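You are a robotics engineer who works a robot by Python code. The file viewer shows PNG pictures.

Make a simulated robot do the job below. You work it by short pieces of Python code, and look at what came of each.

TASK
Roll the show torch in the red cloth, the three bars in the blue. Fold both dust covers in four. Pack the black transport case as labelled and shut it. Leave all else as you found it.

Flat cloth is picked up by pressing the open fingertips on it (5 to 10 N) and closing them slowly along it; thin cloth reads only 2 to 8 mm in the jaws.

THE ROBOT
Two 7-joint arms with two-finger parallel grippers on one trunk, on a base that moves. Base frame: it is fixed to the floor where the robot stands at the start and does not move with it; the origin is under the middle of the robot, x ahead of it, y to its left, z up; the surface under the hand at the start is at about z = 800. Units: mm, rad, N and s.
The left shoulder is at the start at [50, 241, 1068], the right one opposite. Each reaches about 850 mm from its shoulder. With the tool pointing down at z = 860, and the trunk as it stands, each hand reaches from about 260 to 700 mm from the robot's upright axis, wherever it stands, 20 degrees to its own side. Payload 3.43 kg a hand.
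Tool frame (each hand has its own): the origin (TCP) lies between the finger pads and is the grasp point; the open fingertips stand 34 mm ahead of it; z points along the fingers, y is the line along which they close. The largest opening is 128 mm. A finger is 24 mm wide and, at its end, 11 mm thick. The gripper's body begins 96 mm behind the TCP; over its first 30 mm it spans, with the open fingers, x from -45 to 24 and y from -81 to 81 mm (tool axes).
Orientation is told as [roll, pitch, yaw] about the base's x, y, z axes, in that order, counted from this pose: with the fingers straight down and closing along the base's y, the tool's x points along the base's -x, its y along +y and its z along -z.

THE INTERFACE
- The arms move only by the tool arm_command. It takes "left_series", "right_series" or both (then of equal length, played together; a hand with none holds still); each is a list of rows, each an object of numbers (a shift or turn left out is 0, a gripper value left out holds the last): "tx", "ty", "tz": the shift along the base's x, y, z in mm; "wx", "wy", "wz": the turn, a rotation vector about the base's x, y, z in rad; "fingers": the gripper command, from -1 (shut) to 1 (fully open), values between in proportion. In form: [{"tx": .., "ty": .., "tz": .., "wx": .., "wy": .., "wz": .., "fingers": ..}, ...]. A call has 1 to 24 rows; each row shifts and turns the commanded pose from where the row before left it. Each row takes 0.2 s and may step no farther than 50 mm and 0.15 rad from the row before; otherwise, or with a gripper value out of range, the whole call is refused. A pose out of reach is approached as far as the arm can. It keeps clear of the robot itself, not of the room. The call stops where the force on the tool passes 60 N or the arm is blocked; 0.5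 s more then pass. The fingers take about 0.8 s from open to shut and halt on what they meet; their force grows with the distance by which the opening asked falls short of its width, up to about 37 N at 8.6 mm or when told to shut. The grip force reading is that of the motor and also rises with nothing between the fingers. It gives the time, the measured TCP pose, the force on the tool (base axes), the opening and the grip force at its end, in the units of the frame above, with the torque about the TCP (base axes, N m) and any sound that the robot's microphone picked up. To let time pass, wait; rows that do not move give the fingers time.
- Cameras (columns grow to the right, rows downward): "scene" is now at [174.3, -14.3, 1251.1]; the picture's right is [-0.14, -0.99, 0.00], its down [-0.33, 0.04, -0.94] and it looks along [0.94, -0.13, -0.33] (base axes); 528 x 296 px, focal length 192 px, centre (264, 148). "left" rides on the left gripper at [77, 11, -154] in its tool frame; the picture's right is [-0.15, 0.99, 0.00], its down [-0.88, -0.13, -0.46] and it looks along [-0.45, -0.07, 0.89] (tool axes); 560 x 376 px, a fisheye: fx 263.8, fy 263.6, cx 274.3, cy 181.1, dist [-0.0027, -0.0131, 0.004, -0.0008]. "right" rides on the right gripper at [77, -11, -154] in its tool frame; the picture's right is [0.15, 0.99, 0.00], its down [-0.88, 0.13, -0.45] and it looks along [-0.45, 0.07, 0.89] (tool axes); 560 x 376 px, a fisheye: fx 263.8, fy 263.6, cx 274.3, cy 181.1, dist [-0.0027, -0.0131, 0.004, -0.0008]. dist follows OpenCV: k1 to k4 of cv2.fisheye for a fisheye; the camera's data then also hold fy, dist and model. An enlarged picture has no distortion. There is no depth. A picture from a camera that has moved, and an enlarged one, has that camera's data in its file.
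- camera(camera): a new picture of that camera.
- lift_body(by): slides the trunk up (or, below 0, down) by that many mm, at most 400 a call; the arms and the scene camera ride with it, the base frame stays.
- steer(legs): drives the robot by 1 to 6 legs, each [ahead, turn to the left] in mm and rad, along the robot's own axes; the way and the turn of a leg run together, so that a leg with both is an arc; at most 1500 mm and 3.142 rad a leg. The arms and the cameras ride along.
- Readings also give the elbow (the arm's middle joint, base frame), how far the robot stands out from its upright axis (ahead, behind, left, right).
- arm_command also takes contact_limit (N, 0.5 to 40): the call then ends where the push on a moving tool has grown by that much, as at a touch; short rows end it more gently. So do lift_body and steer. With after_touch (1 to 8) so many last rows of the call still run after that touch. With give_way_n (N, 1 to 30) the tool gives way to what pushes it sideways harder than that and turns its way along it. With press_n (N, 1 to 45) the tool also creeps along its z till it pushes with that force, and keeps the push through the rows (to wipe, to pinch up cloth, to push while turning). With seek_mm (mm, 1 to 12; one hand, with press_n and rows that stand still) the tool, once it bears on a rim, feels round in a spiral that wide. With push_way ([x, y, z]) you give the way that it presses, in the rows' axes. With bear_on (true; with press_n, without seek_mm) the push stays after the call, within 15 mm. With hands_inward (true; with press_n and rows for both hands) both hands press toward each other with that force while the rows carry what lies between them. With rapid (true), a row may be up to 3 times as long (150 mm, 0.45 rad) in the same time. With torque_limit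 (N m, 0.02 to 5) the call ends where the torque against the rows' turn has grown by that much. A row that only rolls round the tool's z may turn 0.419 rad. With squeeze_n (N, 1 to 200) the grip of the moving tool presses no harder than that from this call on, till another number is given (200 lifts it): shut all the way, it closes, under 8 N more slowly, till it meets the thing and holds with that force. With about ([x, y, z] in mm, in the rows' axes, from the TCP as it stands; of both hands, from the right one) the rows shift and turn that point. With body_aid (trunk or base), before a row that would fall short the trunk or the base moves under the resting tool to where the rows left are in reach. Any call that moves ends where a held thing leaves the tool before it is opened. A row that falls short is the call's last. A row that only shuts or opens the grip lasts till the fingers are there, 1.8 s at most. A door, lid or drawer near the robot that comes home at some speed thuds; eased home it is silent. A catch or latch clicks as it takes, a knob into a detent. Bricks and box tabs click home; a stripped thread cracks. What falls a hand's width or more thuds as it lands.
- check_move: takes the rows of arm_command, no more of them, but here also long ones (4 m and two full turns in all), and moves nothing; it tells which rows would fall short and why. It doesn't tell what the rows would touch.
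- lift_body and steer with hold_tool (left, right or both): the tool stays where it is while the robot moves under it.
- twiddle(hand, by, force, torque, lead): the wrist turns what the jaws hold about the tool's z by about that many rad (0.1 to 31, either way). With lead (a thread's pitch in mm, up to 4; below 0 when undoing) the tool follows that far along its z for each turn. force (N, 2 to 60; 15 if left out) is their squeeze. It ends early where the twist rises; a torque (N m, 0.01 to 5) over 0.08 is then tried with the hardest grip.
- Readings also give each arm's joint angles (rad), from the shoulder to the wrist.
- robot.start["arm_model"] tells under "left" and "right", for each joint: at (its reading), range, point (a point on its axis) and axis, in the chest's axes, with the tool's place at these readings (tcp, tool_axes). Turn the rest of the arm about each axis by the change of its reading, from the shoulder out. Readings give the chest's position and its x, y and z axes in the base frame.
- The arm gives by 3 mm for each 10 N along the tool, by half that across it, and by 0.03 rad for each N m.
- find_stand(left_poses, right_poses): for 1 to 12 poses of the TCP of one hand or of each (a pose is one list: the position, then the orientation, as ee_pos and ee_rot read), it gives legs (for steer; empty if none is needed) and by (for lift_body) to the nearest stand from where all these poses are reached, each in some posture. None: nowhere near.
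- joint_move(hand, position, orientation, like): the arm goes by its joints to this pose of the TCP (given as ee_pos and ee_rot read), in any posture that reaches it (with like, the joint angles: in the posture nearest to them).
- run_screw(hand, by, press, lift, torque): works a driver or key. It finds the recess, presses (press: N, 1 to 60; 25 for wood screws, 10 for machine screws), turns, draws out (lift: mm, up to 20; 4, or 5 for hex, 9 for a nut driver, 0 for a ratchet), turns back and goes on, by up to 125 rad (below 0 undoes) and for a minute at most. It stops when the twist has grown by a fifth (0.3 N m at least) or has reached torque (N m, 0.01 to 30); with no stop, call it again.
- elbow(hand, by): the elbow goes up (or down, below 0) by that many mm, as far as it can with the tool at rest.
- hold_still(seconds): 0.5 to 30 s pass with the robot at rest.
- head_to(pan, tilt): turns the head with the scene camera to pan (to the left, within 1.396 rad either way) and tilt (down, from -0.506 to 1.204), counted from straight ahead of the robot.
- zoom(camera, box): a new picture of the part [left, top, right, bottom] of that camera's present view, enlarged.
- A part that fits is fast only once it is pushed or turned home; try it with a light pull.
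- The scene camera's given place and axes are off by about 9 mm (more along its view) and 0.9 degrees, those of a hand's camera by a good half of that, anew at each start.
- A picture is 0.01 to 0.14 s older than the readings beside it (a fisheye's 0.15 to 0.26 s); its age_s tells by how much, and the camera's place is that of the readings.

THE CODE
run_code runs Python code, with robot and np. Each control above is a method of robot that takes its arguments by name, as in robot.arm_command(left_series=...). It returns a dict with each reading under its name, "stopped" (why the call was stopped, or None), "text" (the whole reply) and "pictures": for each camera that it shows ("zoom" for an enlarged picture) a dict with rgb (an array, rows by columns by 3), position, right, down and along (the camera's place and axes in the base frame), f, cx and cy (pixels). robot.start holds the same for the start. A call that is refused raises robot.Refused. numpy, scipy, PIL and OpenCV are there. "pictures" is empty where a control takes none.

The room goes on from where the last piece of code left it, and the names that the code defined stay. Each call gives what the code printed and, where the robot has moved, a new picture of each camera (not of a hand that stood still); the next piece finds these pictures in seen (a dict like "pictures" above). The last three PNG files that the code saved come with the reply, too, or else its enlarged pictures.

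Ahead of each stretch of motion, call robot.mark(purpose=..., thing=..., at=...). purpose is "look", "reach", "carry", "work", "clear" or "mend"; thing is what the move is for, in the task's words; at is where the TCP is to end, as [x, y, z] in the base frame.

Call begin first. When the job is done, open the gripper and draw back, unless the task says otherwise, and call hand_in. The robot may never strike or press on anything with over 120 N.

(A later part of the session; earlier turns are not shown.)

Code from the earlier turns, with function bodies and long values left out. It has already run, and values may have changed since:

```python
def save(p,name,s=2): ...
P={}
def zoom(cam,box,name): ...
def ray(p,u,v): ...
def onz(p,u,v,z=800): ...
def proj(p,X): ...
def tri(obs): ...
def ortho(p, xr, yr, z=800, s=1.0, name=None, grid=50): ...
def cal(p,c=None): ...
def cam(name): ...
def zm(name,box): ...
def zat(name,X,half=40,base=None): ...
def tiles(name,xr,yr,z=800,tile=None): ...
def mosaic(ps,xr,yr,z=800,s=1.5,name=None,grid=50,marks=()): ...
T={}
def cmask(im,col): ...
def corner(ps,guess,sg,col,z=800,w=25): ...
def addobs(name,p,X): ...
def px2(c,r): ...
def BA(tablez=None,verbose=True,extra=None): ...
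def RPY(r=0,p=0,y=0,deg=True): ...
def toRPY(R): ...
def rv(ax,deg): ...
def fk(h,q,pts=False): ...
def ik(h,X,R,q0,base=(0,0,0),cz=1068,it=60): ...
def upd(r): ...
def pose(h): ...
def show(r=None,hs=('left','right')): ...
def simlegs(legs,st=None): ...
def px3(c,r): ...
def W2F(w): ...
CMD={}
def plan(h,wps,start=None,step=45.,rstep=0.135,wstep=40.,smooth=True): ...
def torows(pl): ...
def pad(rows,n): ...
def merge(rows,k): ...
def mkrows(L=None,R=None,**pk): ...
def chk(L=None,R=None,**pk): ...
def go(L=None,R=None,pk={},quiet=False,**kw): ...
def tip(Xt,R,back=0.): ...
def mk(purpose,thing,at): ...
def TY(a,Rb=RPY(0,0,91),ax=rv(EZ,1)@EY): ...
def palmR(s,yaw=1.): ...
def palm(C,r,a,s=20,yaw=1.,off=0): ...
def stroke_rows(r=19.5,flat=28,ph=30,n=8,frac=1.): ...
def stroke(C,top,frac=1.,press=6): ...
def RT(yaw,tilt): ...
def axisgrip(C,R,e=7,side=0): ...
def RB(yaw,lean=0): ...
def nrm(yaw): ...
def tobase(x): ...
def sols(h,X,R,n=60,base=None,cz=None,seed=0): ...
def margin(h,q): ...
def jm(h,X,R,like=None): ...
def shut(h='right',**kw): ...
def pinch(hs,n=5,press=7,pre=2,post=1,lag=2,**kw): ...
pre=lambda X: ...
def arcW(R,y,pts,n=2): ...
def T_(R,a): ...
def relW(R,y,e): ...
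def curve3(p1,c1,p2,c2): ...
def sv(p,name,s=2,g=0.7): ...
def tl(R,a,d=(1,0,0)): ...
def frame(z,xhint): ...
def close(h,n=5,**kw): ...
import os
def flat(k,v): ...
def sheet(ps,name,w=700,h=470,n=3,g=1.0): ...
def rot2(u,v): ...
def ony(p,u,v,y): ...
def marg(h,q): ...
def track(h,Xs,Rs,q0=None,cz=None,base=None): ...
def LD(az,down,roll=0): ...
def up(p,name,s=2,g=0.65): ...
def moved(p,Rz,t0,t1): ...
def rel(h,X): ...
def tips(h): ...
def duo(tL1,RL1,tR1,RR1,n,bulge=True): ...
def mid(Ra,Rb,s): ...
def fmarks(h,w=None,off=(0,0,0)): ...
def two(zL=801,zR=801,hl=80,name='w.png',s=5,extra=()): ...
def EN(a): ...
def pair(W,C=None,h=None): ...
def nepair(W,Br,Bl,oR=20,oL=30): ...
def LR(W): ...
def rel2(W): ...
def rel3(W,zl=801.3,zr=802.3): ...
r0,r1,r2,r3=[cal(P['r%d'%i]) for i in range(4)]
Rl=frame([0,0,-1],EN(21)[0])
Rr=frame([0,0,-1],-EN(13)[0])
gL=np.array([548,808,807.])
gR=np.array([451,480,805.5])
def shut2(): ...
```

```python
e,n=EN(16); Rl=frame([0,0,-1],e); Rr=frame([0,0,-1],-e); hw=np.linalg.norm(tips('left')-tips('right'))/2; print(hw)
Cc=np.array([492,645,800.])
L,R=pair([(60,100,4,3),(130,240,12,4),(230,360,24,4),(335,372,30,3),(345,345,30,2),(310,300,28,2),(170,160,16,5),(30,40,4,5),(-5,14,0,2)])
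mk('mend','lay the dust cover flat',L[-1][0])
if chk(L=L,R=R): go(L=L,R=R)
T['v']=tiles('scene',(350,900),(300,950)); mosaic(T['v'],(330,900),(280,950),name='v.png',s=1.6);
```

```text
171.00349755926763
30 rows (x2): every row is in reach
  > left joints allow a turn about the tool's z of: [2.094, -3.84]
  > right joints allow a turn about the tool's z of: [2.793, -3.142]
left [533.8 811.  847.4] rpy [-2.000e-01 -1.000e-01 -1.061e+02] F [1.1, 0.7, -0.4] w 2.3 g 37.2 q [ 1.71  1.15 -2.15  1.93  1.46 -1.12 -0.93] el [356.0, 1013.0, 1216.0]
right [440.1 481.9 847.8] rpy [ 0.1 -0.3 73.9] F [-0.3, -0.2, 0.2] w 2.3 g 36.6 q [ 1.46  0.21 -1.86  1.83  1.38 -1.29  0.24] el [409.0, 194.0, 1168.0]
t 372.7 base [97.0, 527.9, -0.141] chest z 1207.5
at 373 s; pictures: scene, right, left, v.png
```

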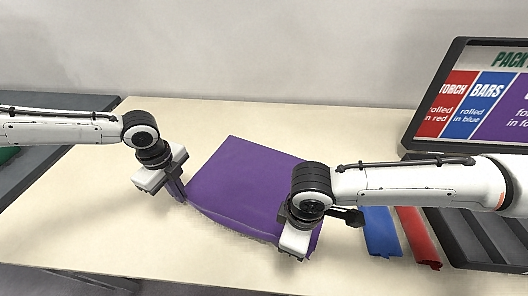

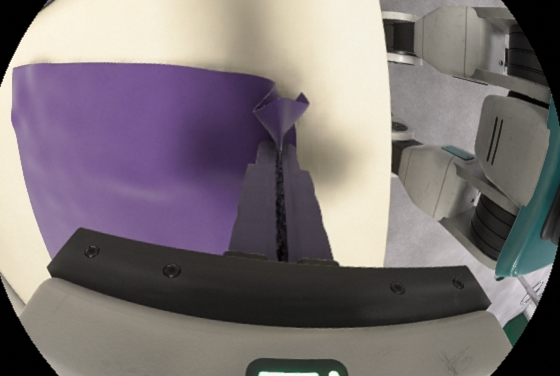

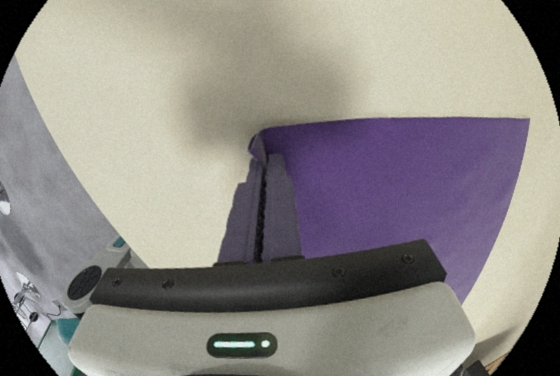

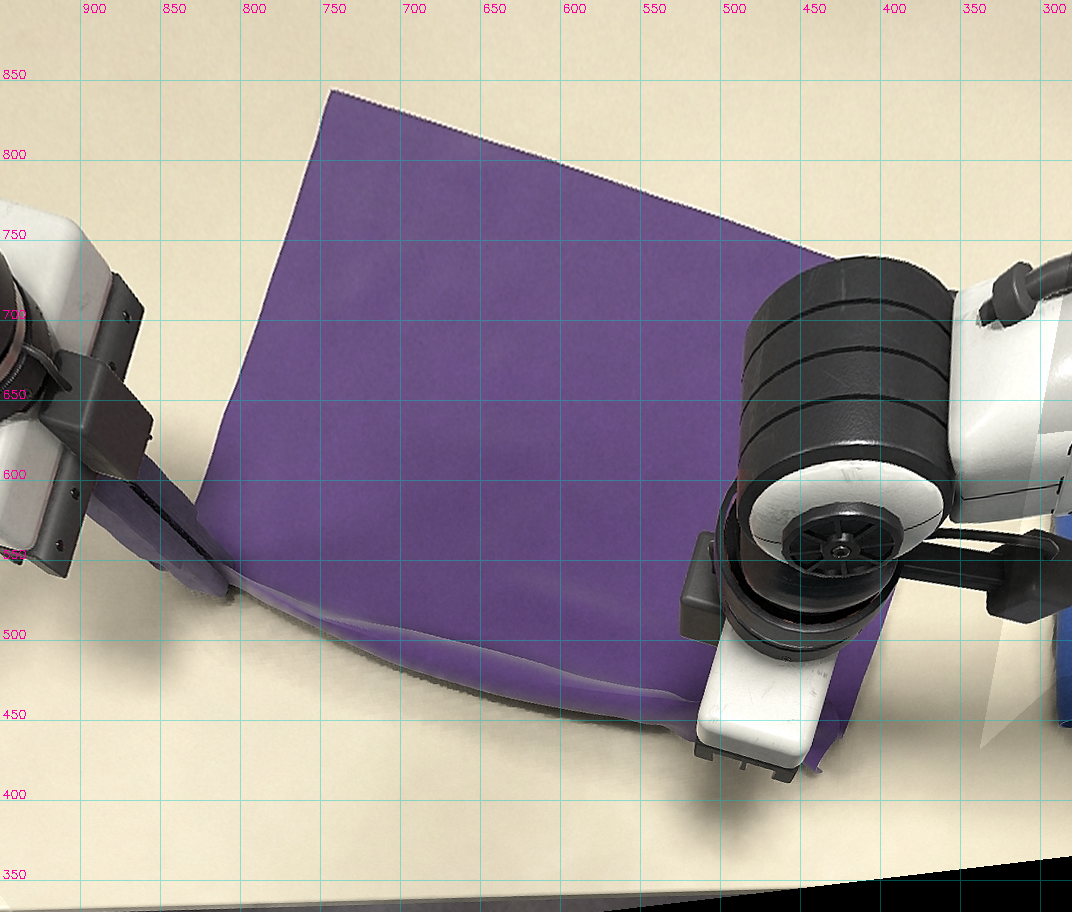

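```python
tL,tR=tips('left'),tips('right')
e,n=EN(17); Rl=frame([0,0,-1],e); Rr=frame([0,0,-1],-e)
pL=np.array([648,779,800.]); pR=np.array([527,415,800.])
L=[(tip(tL-8*n+[0,0,2],Rl),Rl,30,1),(tip(tL-20*n+[0,0,10],Rl),Rl,58,1),(tip(tL-15*n+[0,0,50],Rl),Rl,58,2),(tip(pL+[0,0,60],Rl),Rl,58,4),(None,None,None,1)]
R=[(tip(tR-8*n+[0,0,2],Rr),Rr,30,1),(tip(tR-20*n+[0,0,10],Rr),Rr,58,1),(tip(tR-15*n+[0,0,50],Rr),Rr,58,2),(tip(pR+[0,0,60],Rr),Rr,58,4)]
mk('reach','middle line of the dust cover',tip(pR,Rr))
go(L=L,R=R)
T['v']=tiles('scene',(350,900),(300,950)); mosaic(T['v'],(330,900),(280,950),name='v.png',s=1.6)
T['vl']=tiles('left',(440,880),(700,900)); mosaic(T['vl'],(440,880),(680,920),name='vl.png',s=2.5,grid=20,marks=fmarks('left'))
T['vr']=tiles('right',(340,740),(300,500)); mosaic(T['vr'],(320,760),(290,530),name='vr.png',s=2.5,grid=20,marks=fmarks('right'));
```

```text
> left joints allow a turn about the tool's z of: [1.745, -4.189]
  > right joints allow a turn about the tool's z of: [3.142, -2.793]
left [648.7 777.9 894.2] rpy [-2.000e-01 -1.000e-01 -1.069e+02] F [-0.5, 0.5, -0.7] w 58.5 g 0.1 q [ 1.7   0.86 -2.01  1.48  1.7  -1.24 -1.15] el [422.0, 950.0, 1226.0]
right [527.  414.6 893.5] rpy [ 0.   0.1 73.2] F [-0.9, 0.9, 1.2] w 57.8 g 0.0 q [ 1.54  0.35 -1.78  1.66  1.52 -1.36 -0.1 ] el [396.0, 152.0, 1194.0]
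t 375.0 base [96.9, 527.9, -0.141] chest z 1206.5
at 375 s; pictures: scene, right, left, v.png, vl.png, vr.png
```

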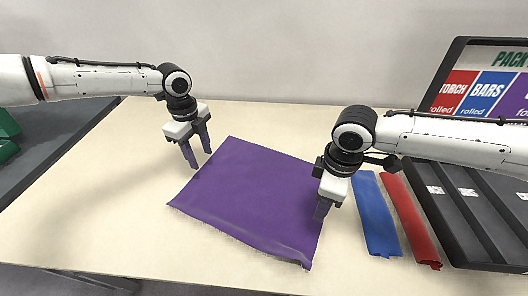

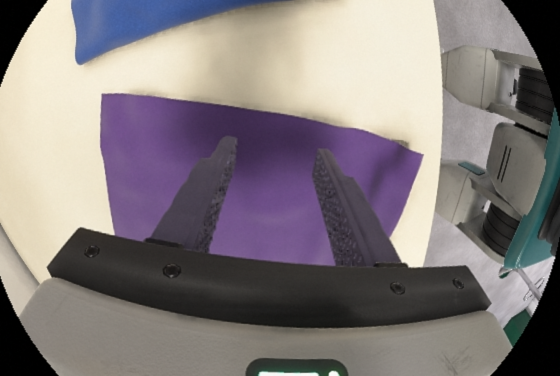

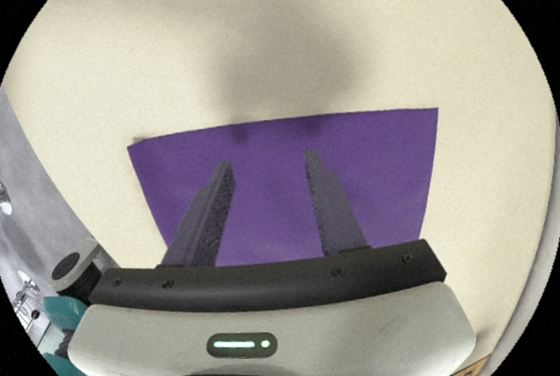

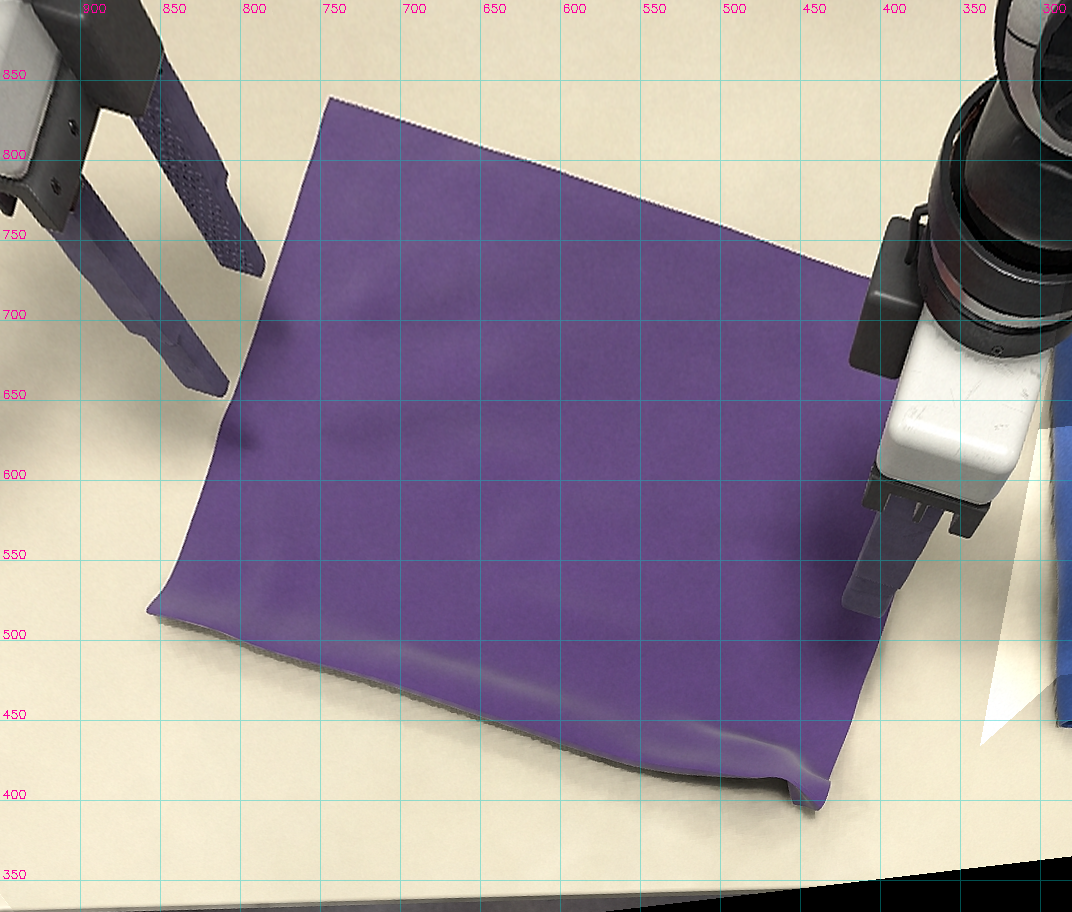

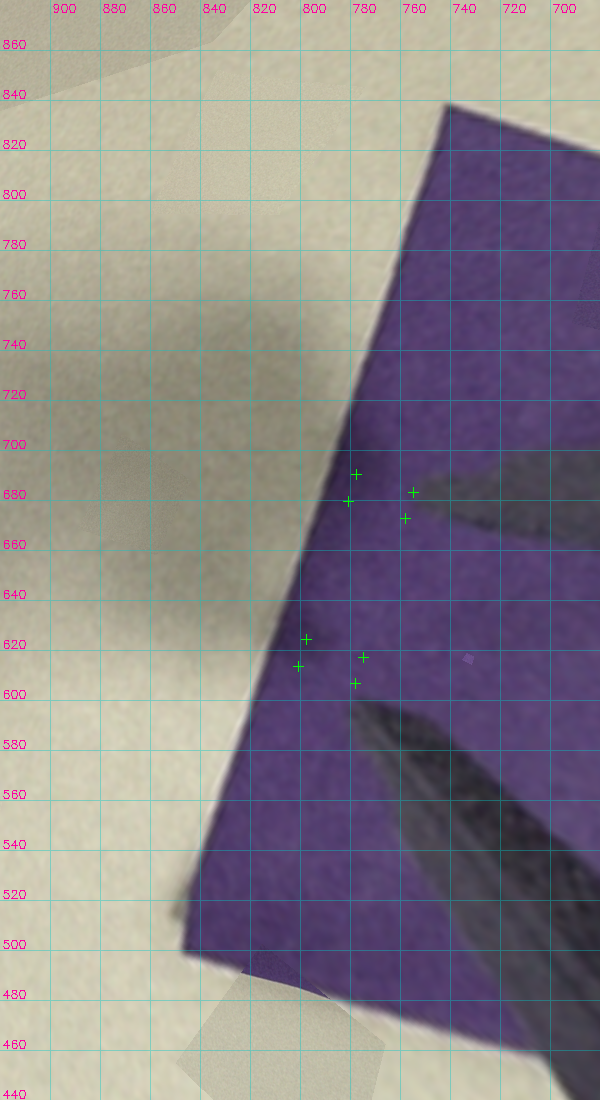

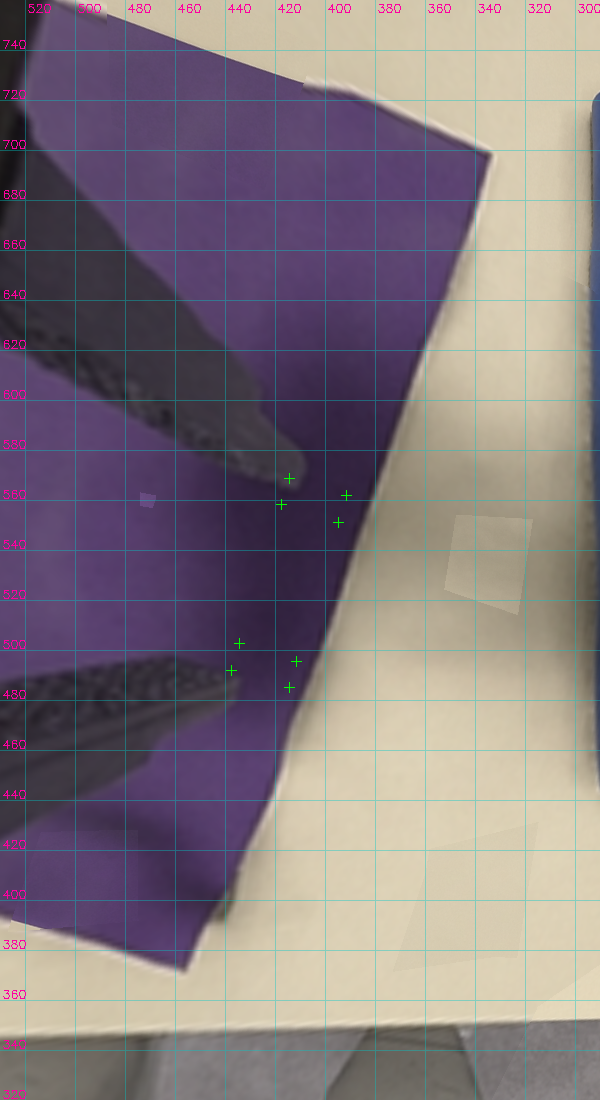

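```python
P['r0']=zat('left',[505,845,810],30); P['r1']=zat('right',[390,450,815],30); P['r2']=zat('scene',[400,450,810],16); P['r3']=zat('scene',[510,845,810],16)
sheet([P['r0'],P['r1']],'r1.png',w=840,h=840,n=2,g=0.55); sheet([P['r3'],P['r2']],'r2.png',w=1056,h=592,n=1,g=0.55)
```

```text
at 375 s; pictures: r1.png, r2.png
```

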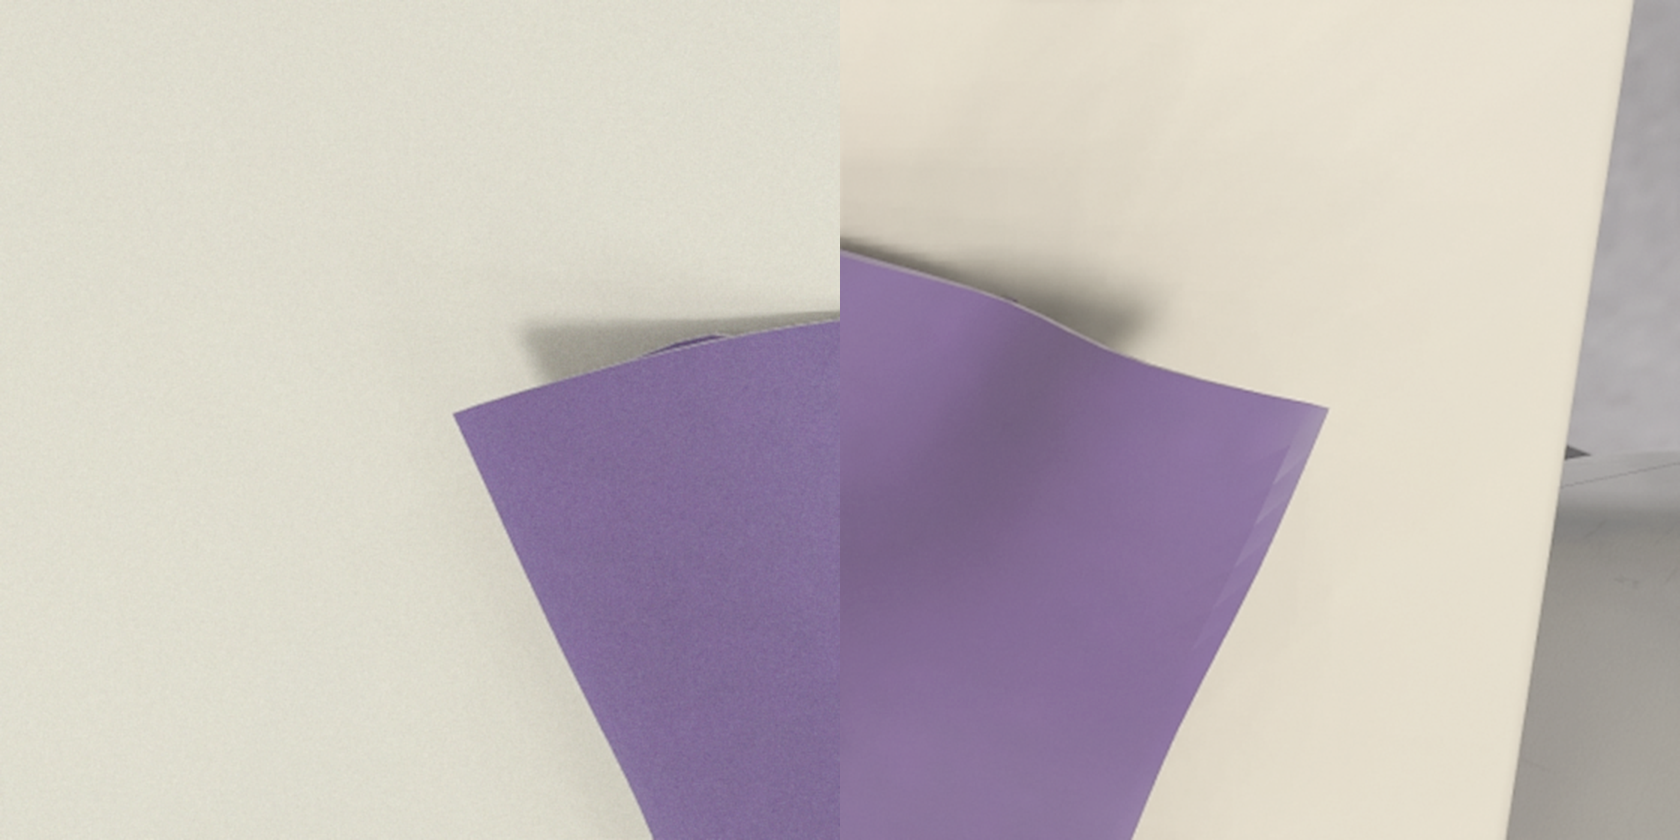

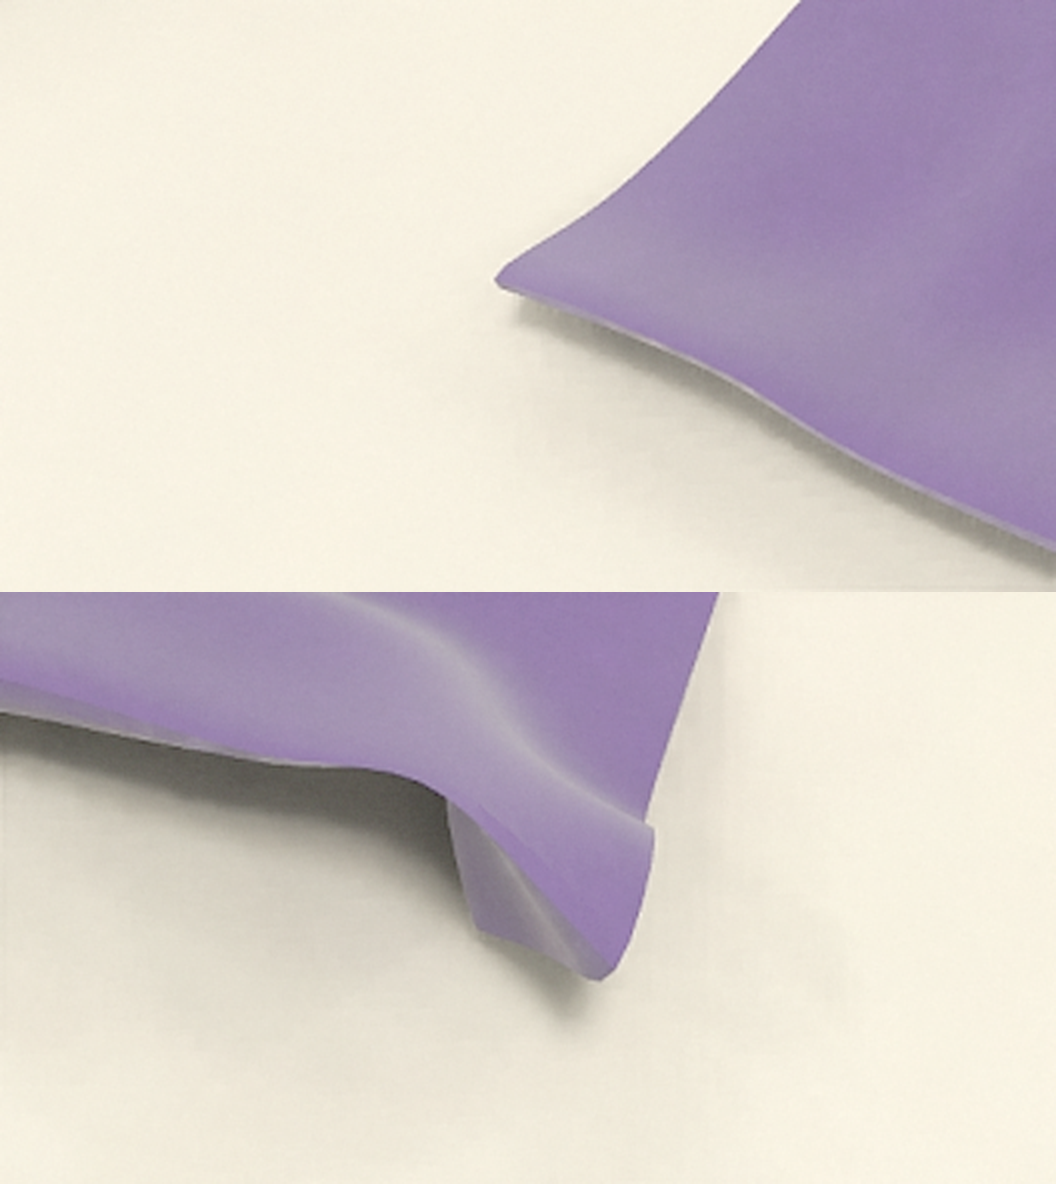

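```python
def pinch2(hs,ws=(50,42,34,26,19,13),press=8,pre=3,shift=None):
    rs={}
    for h in hs:
        R_=pose(h)[1]; j=0.15*R_[:,0]; w0=CMD[h]; rows=[dict(fingers=W2F(w0))]*pre; d=np.zeros(3) if shift is None else np.array(shift[h],float)/len(ws)
        for i,w in enumerate(ws):
            v=j*(1 if i%2==0 else -1)+d; rows.append(dict(tx=float(v[0]),ty=float(v[1]),fingers=W2F(w)))
        rows+=[dict(fingers=-1)]; rs[h+'_series']=rows; CMD[h]=0
    r=upd(robot.arm_command(**rs,press_n=press)); show(r,tuple(hs)); return r
pL=np.array([650,778,800.]); pR=np.array([525,415,800.]); e,n=EN(18.5); Rl=frame([0,0,-1],e); Rr=frame([0,0,-1],-e)
go(L=[(tip(pL+[0,0,12],Rl),Rl,58,2),(tip(pL+[0,0,2.5],Rl),Rl,58,1)],R=[(tip(pR+[0,0,12],Rr),Rr,58,2),(tip(pR+[0,0,3],Rr),Rr,58,1)],quiet=True)
pinch2(['left','right'])
two(hl=210,s=1.9); os.remove('tmp.png')
T['vl']=tiles('left',(440,880),(700,900)); mosaic(T['vl'],(440,880),(680,920),name='vl.png',s=2.5,grid=20,marks=fmarks('left'))
T['vr']=tiles('right',(340,740),(300,500)); mosaic(T['vr'],(320,760),(290,530),name='vr.png',s=2.5,grid=20,marks=fmarks('right'));
```

```text
> left joints allow a turn about the tool's z of: [1.745, -4.189]
  > right joints allow a turn about the tool's z of: [3.142, -2.793]
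left [651.2 777.7 835.3] rpy [ 4.000e-01  1.000e-01 -1.084e+02] F [-1.3, 0.9, 8.6] w 4.6 g 5.5 q [ 1.58  0.81 -2.05  1.4   1.66 -1.11 -1.18] el [432.0, 938.0, 1201.1]
right [525.2 415.5 836.4] rpy [-0.4 -0.1 71.4] F [0.0, 1.2, 6.6] w 4.2 g 3.7 q [ 1.45  0.33 -1.85  1.6   1.44 -1.26 -0.07] el [397.0, 160.0, 1166.0]
t 383.3 base [96.9, 527.9, -0.141] chest z 1207.2
at 383 s; pictures: scene, right, left, w.png, vl.png, vr.png
```

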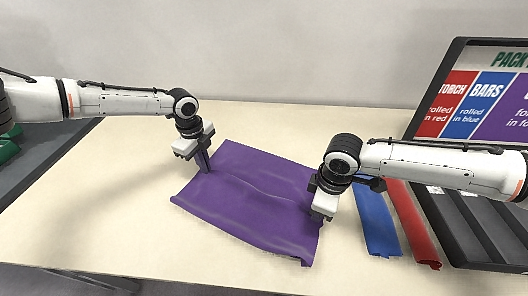

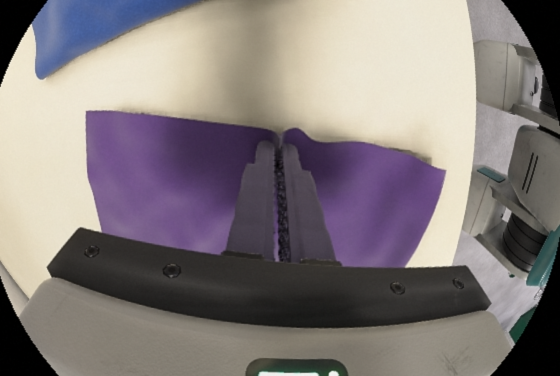

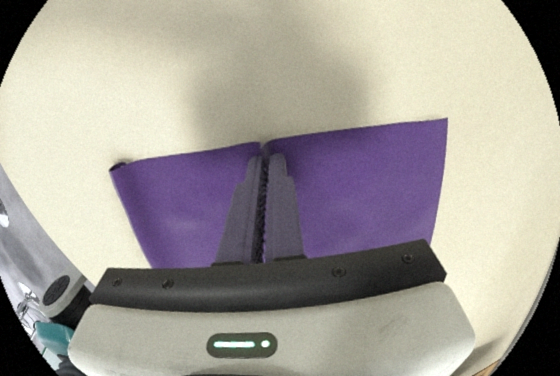

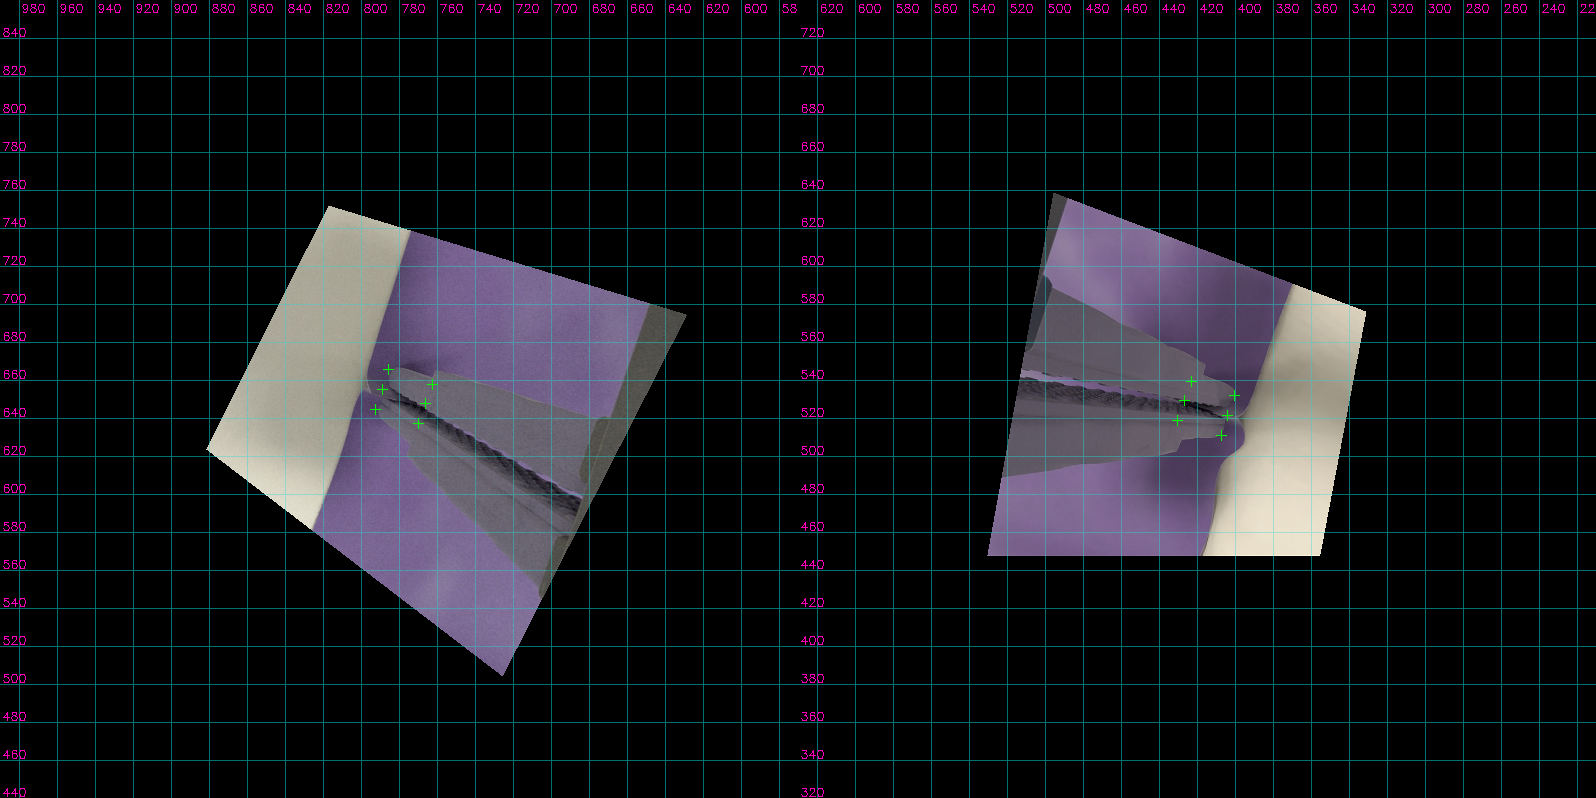

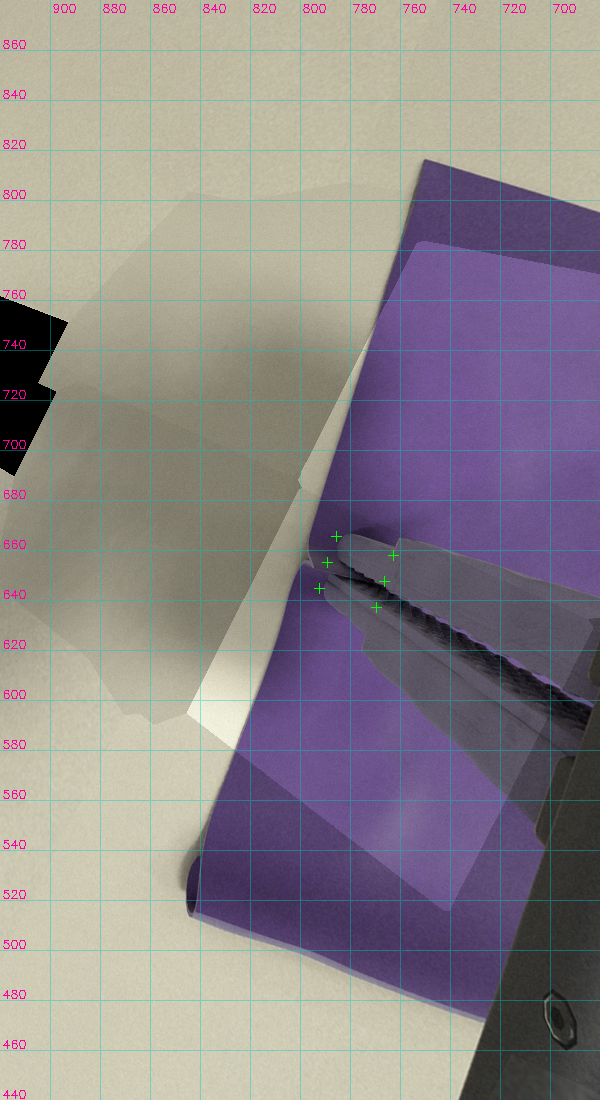

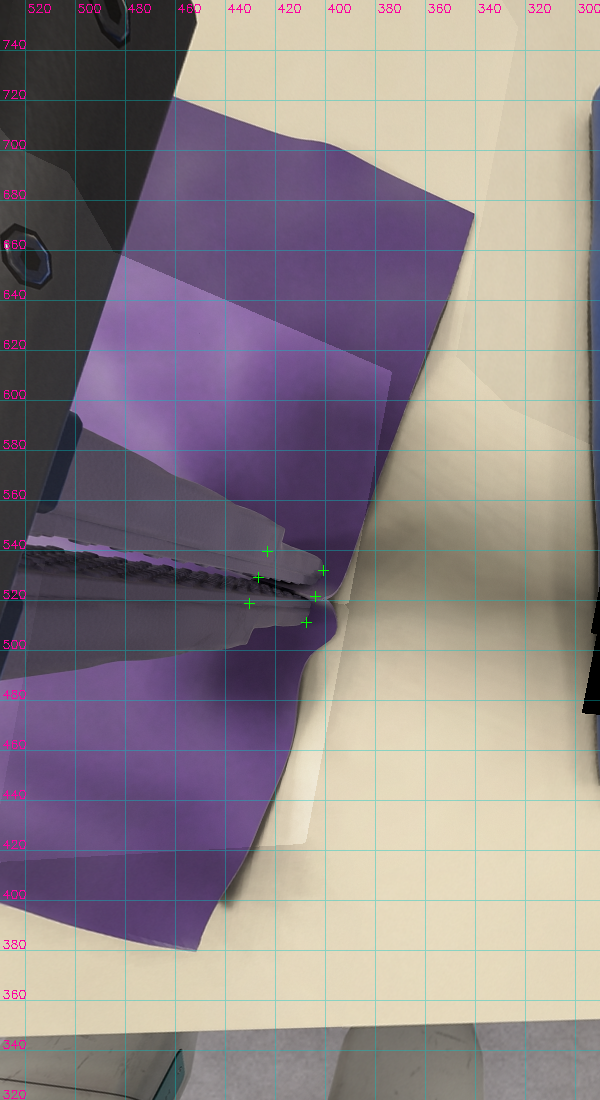

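```python
rows=[dict(fingers=-1,tz=2.0),dict(fingers=-1,tz=1.5)]
r=upd(robot.arm_command(left_series=rows,right_series=rows,squeeze_n=200)); show(r)
```

```text
> left joints allow a turn about the tool's z of: [1.745, -4.189]
  > right joints allow a turn about the tool's z of: [3.142, -2.793]
left [650.6 778.  835.5] rpy [ 4.000e-01  1.000e-01 -1.084e+02] F [-0.4, -0.4, 3.4] w 2.3 g 37.0 q [ 1.59  0.81 -2.05  1.41  1.66 -1.11 -1.18] el [431.0, 939.0, 1202.0]
right [524.5 415.5 836.8] rpy [ 0.1  0.1 71.4] F [-0.8, 1.8, 1.7] w 2.3 g 36.7 q [ 1.45  0.33 -1.84  1.6   1.44 -1.27 -0.07] el [397.0, 161.0, 1166.0]
t 384.3 base [96.9, 527.9, -0.141] chest z 1207.1
at 384 s; pictures: scene
```

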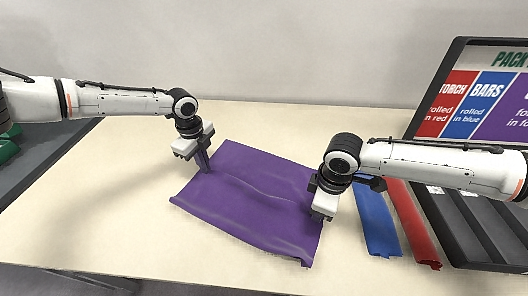

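```python
hw=np.linalg.norm(tips('left')-tips('right'))/2; print(hw)
m0=(tips('left')+tips('right'))/2; m0[2]=800
L0,R0_=pair([(0,60,0,2),(5,130,0,2)],C=m0)
e,n=EN(29); Rl=frame([0,0,-1],e); Rr=frame([0,0,-1],-e); Cc=np.array([562,580,800.])
L1,R1=pair([(55,205,4,3),(105,212,8,3),(105,212,8,3)])
L=L0+L1; R=R0_+R1
mk('work','fold the dust cover in half',L[-1][0])
if chk(L=L,R=R): go(L=L,R=R)
sheet([zm('scene',[150,60,400,200]),zm('left',[180,30,380,230]),zm('right',[180,30,380,230])],'q.png',w=900,h=620,n=2,g=0.55)
```

```text
191.97437684383107
13 rows (x1): every row is in reach
  > left joints allow a turn about the tool's z of: [1.571, -4.538]
  > right joints allow a turn about the tool's z of: [2.967, -2.967]
left [ 741.8  699.7 1044.1] rpy [   7.7   -0.2 -119.1] F [-1.2, 0.2, -0.7] w 2.3 g 37.3 q [ 1.84  0.57 -1.84  1.09  1.82 -1.43 -1.46] el [459.0, 874.0, 1274.0]
right [ 556.9  363.1 1045.5] rpy [-8.2  0.  61. ] F [-0.3, -1.1, 0.0] w 2.3 g 37.1 q [ 1.81  0.47 -1.65  1.7   1.64 -1.58  0.03] el [372.0, 122.0, 1274.0]
t 387.0 base [97.0, 527.9, -0.141] chest z 1207.1
at 388 s; pictures: scene, right, left, q.png
```

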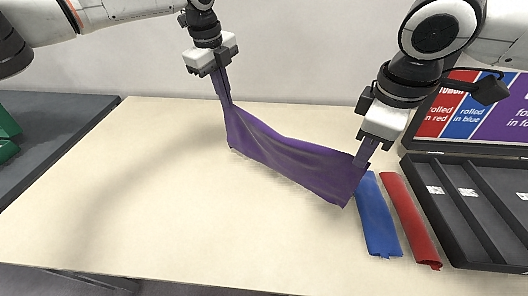

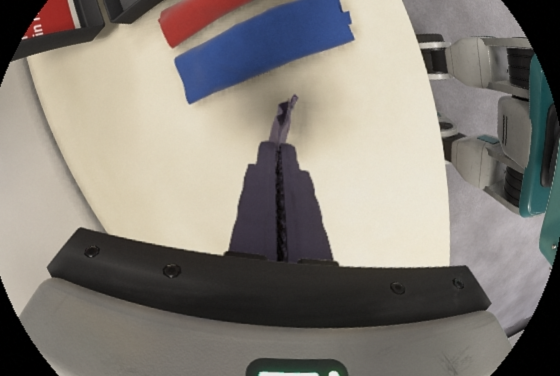

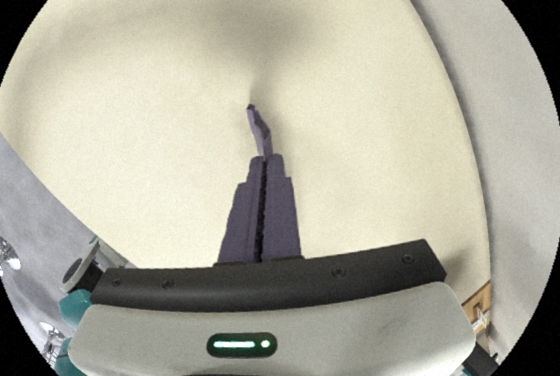

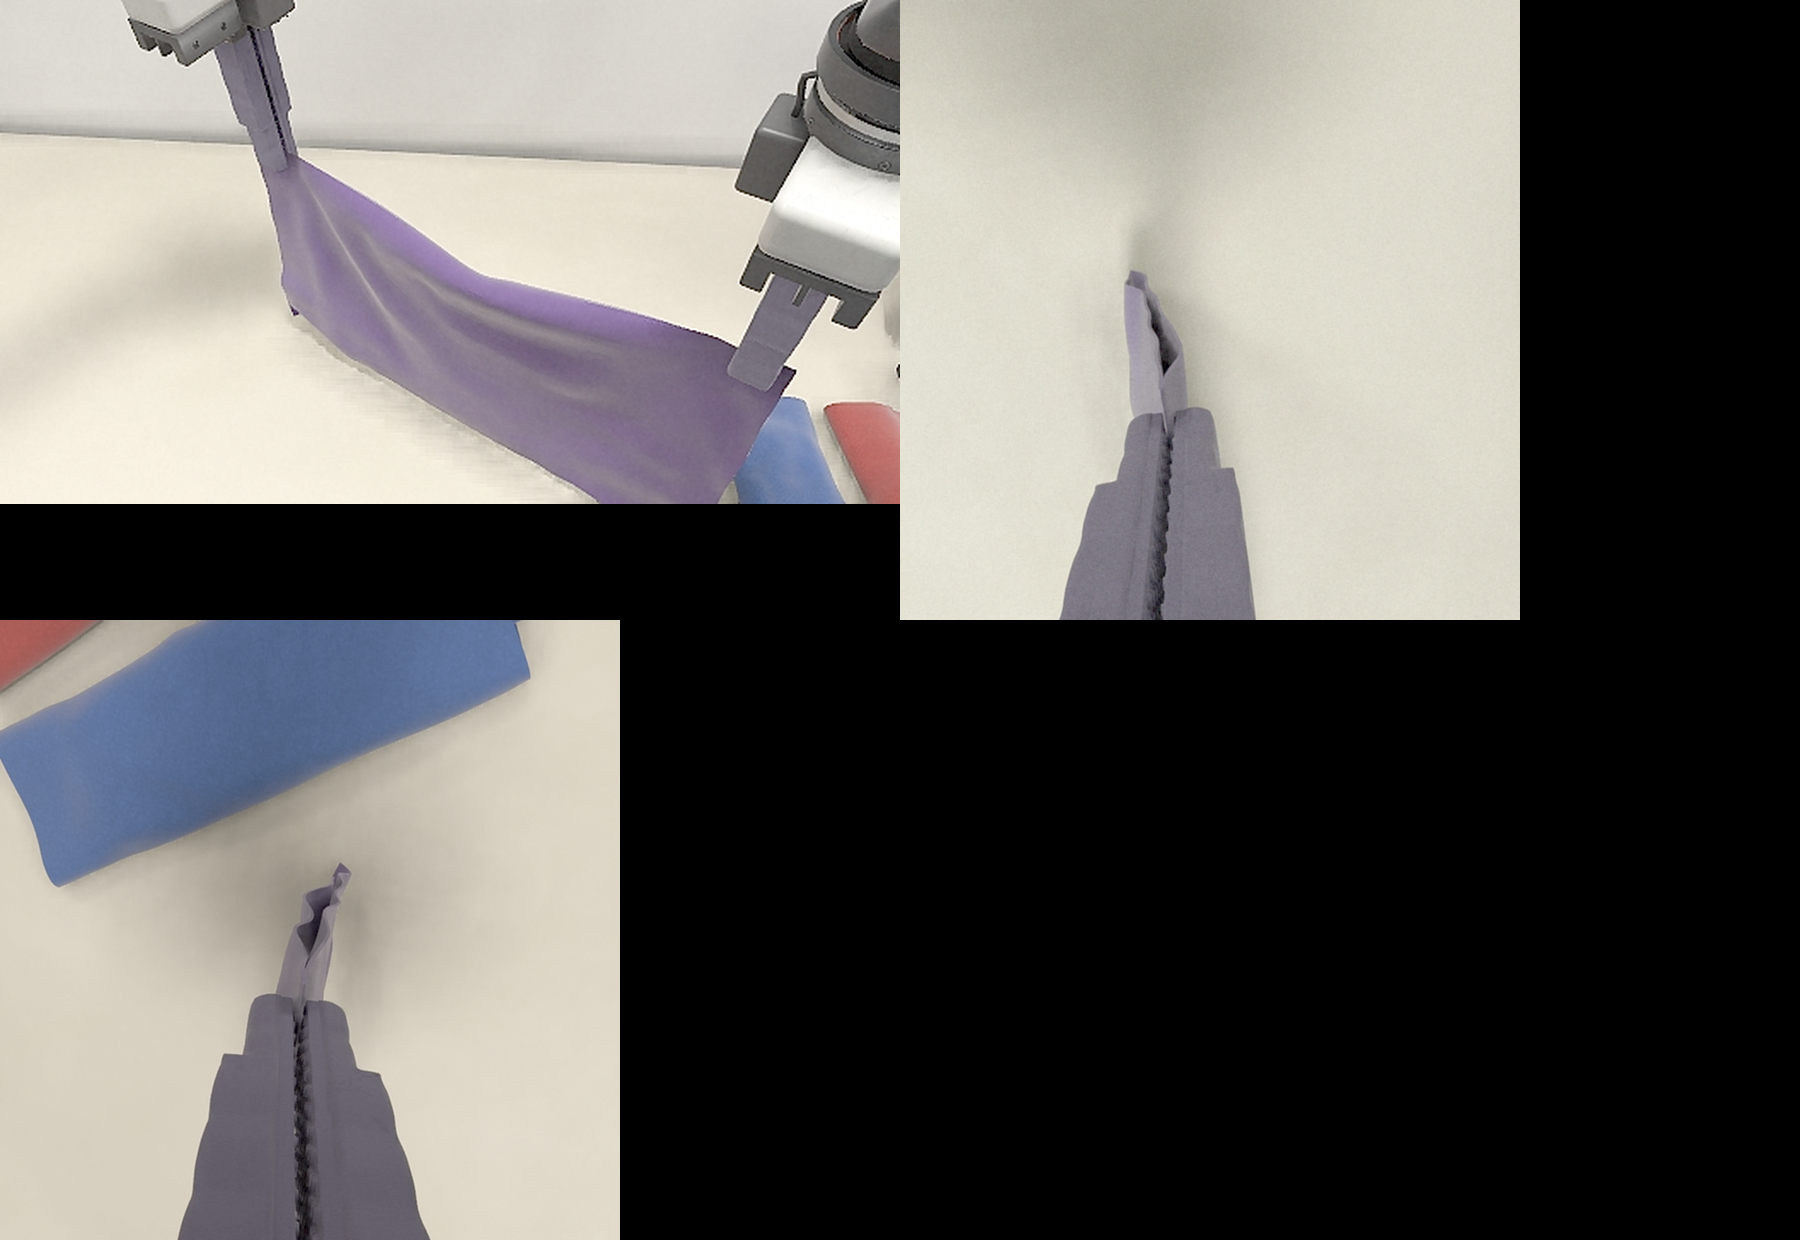

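```python
sheet([zm('scene',[205,125,260,156]),zm('scene',[305,180,360,211]),zm('left',[230,90,290,150]),zm('right',[255,85,315,145])],'q.png',w=900,h=700,n=2,g=0.5)
sv(zm('scene',[210,100,380,215]),'q1.png',3,0.55)
```

```text
at 389 s; pictures: q.png, q1.png
```

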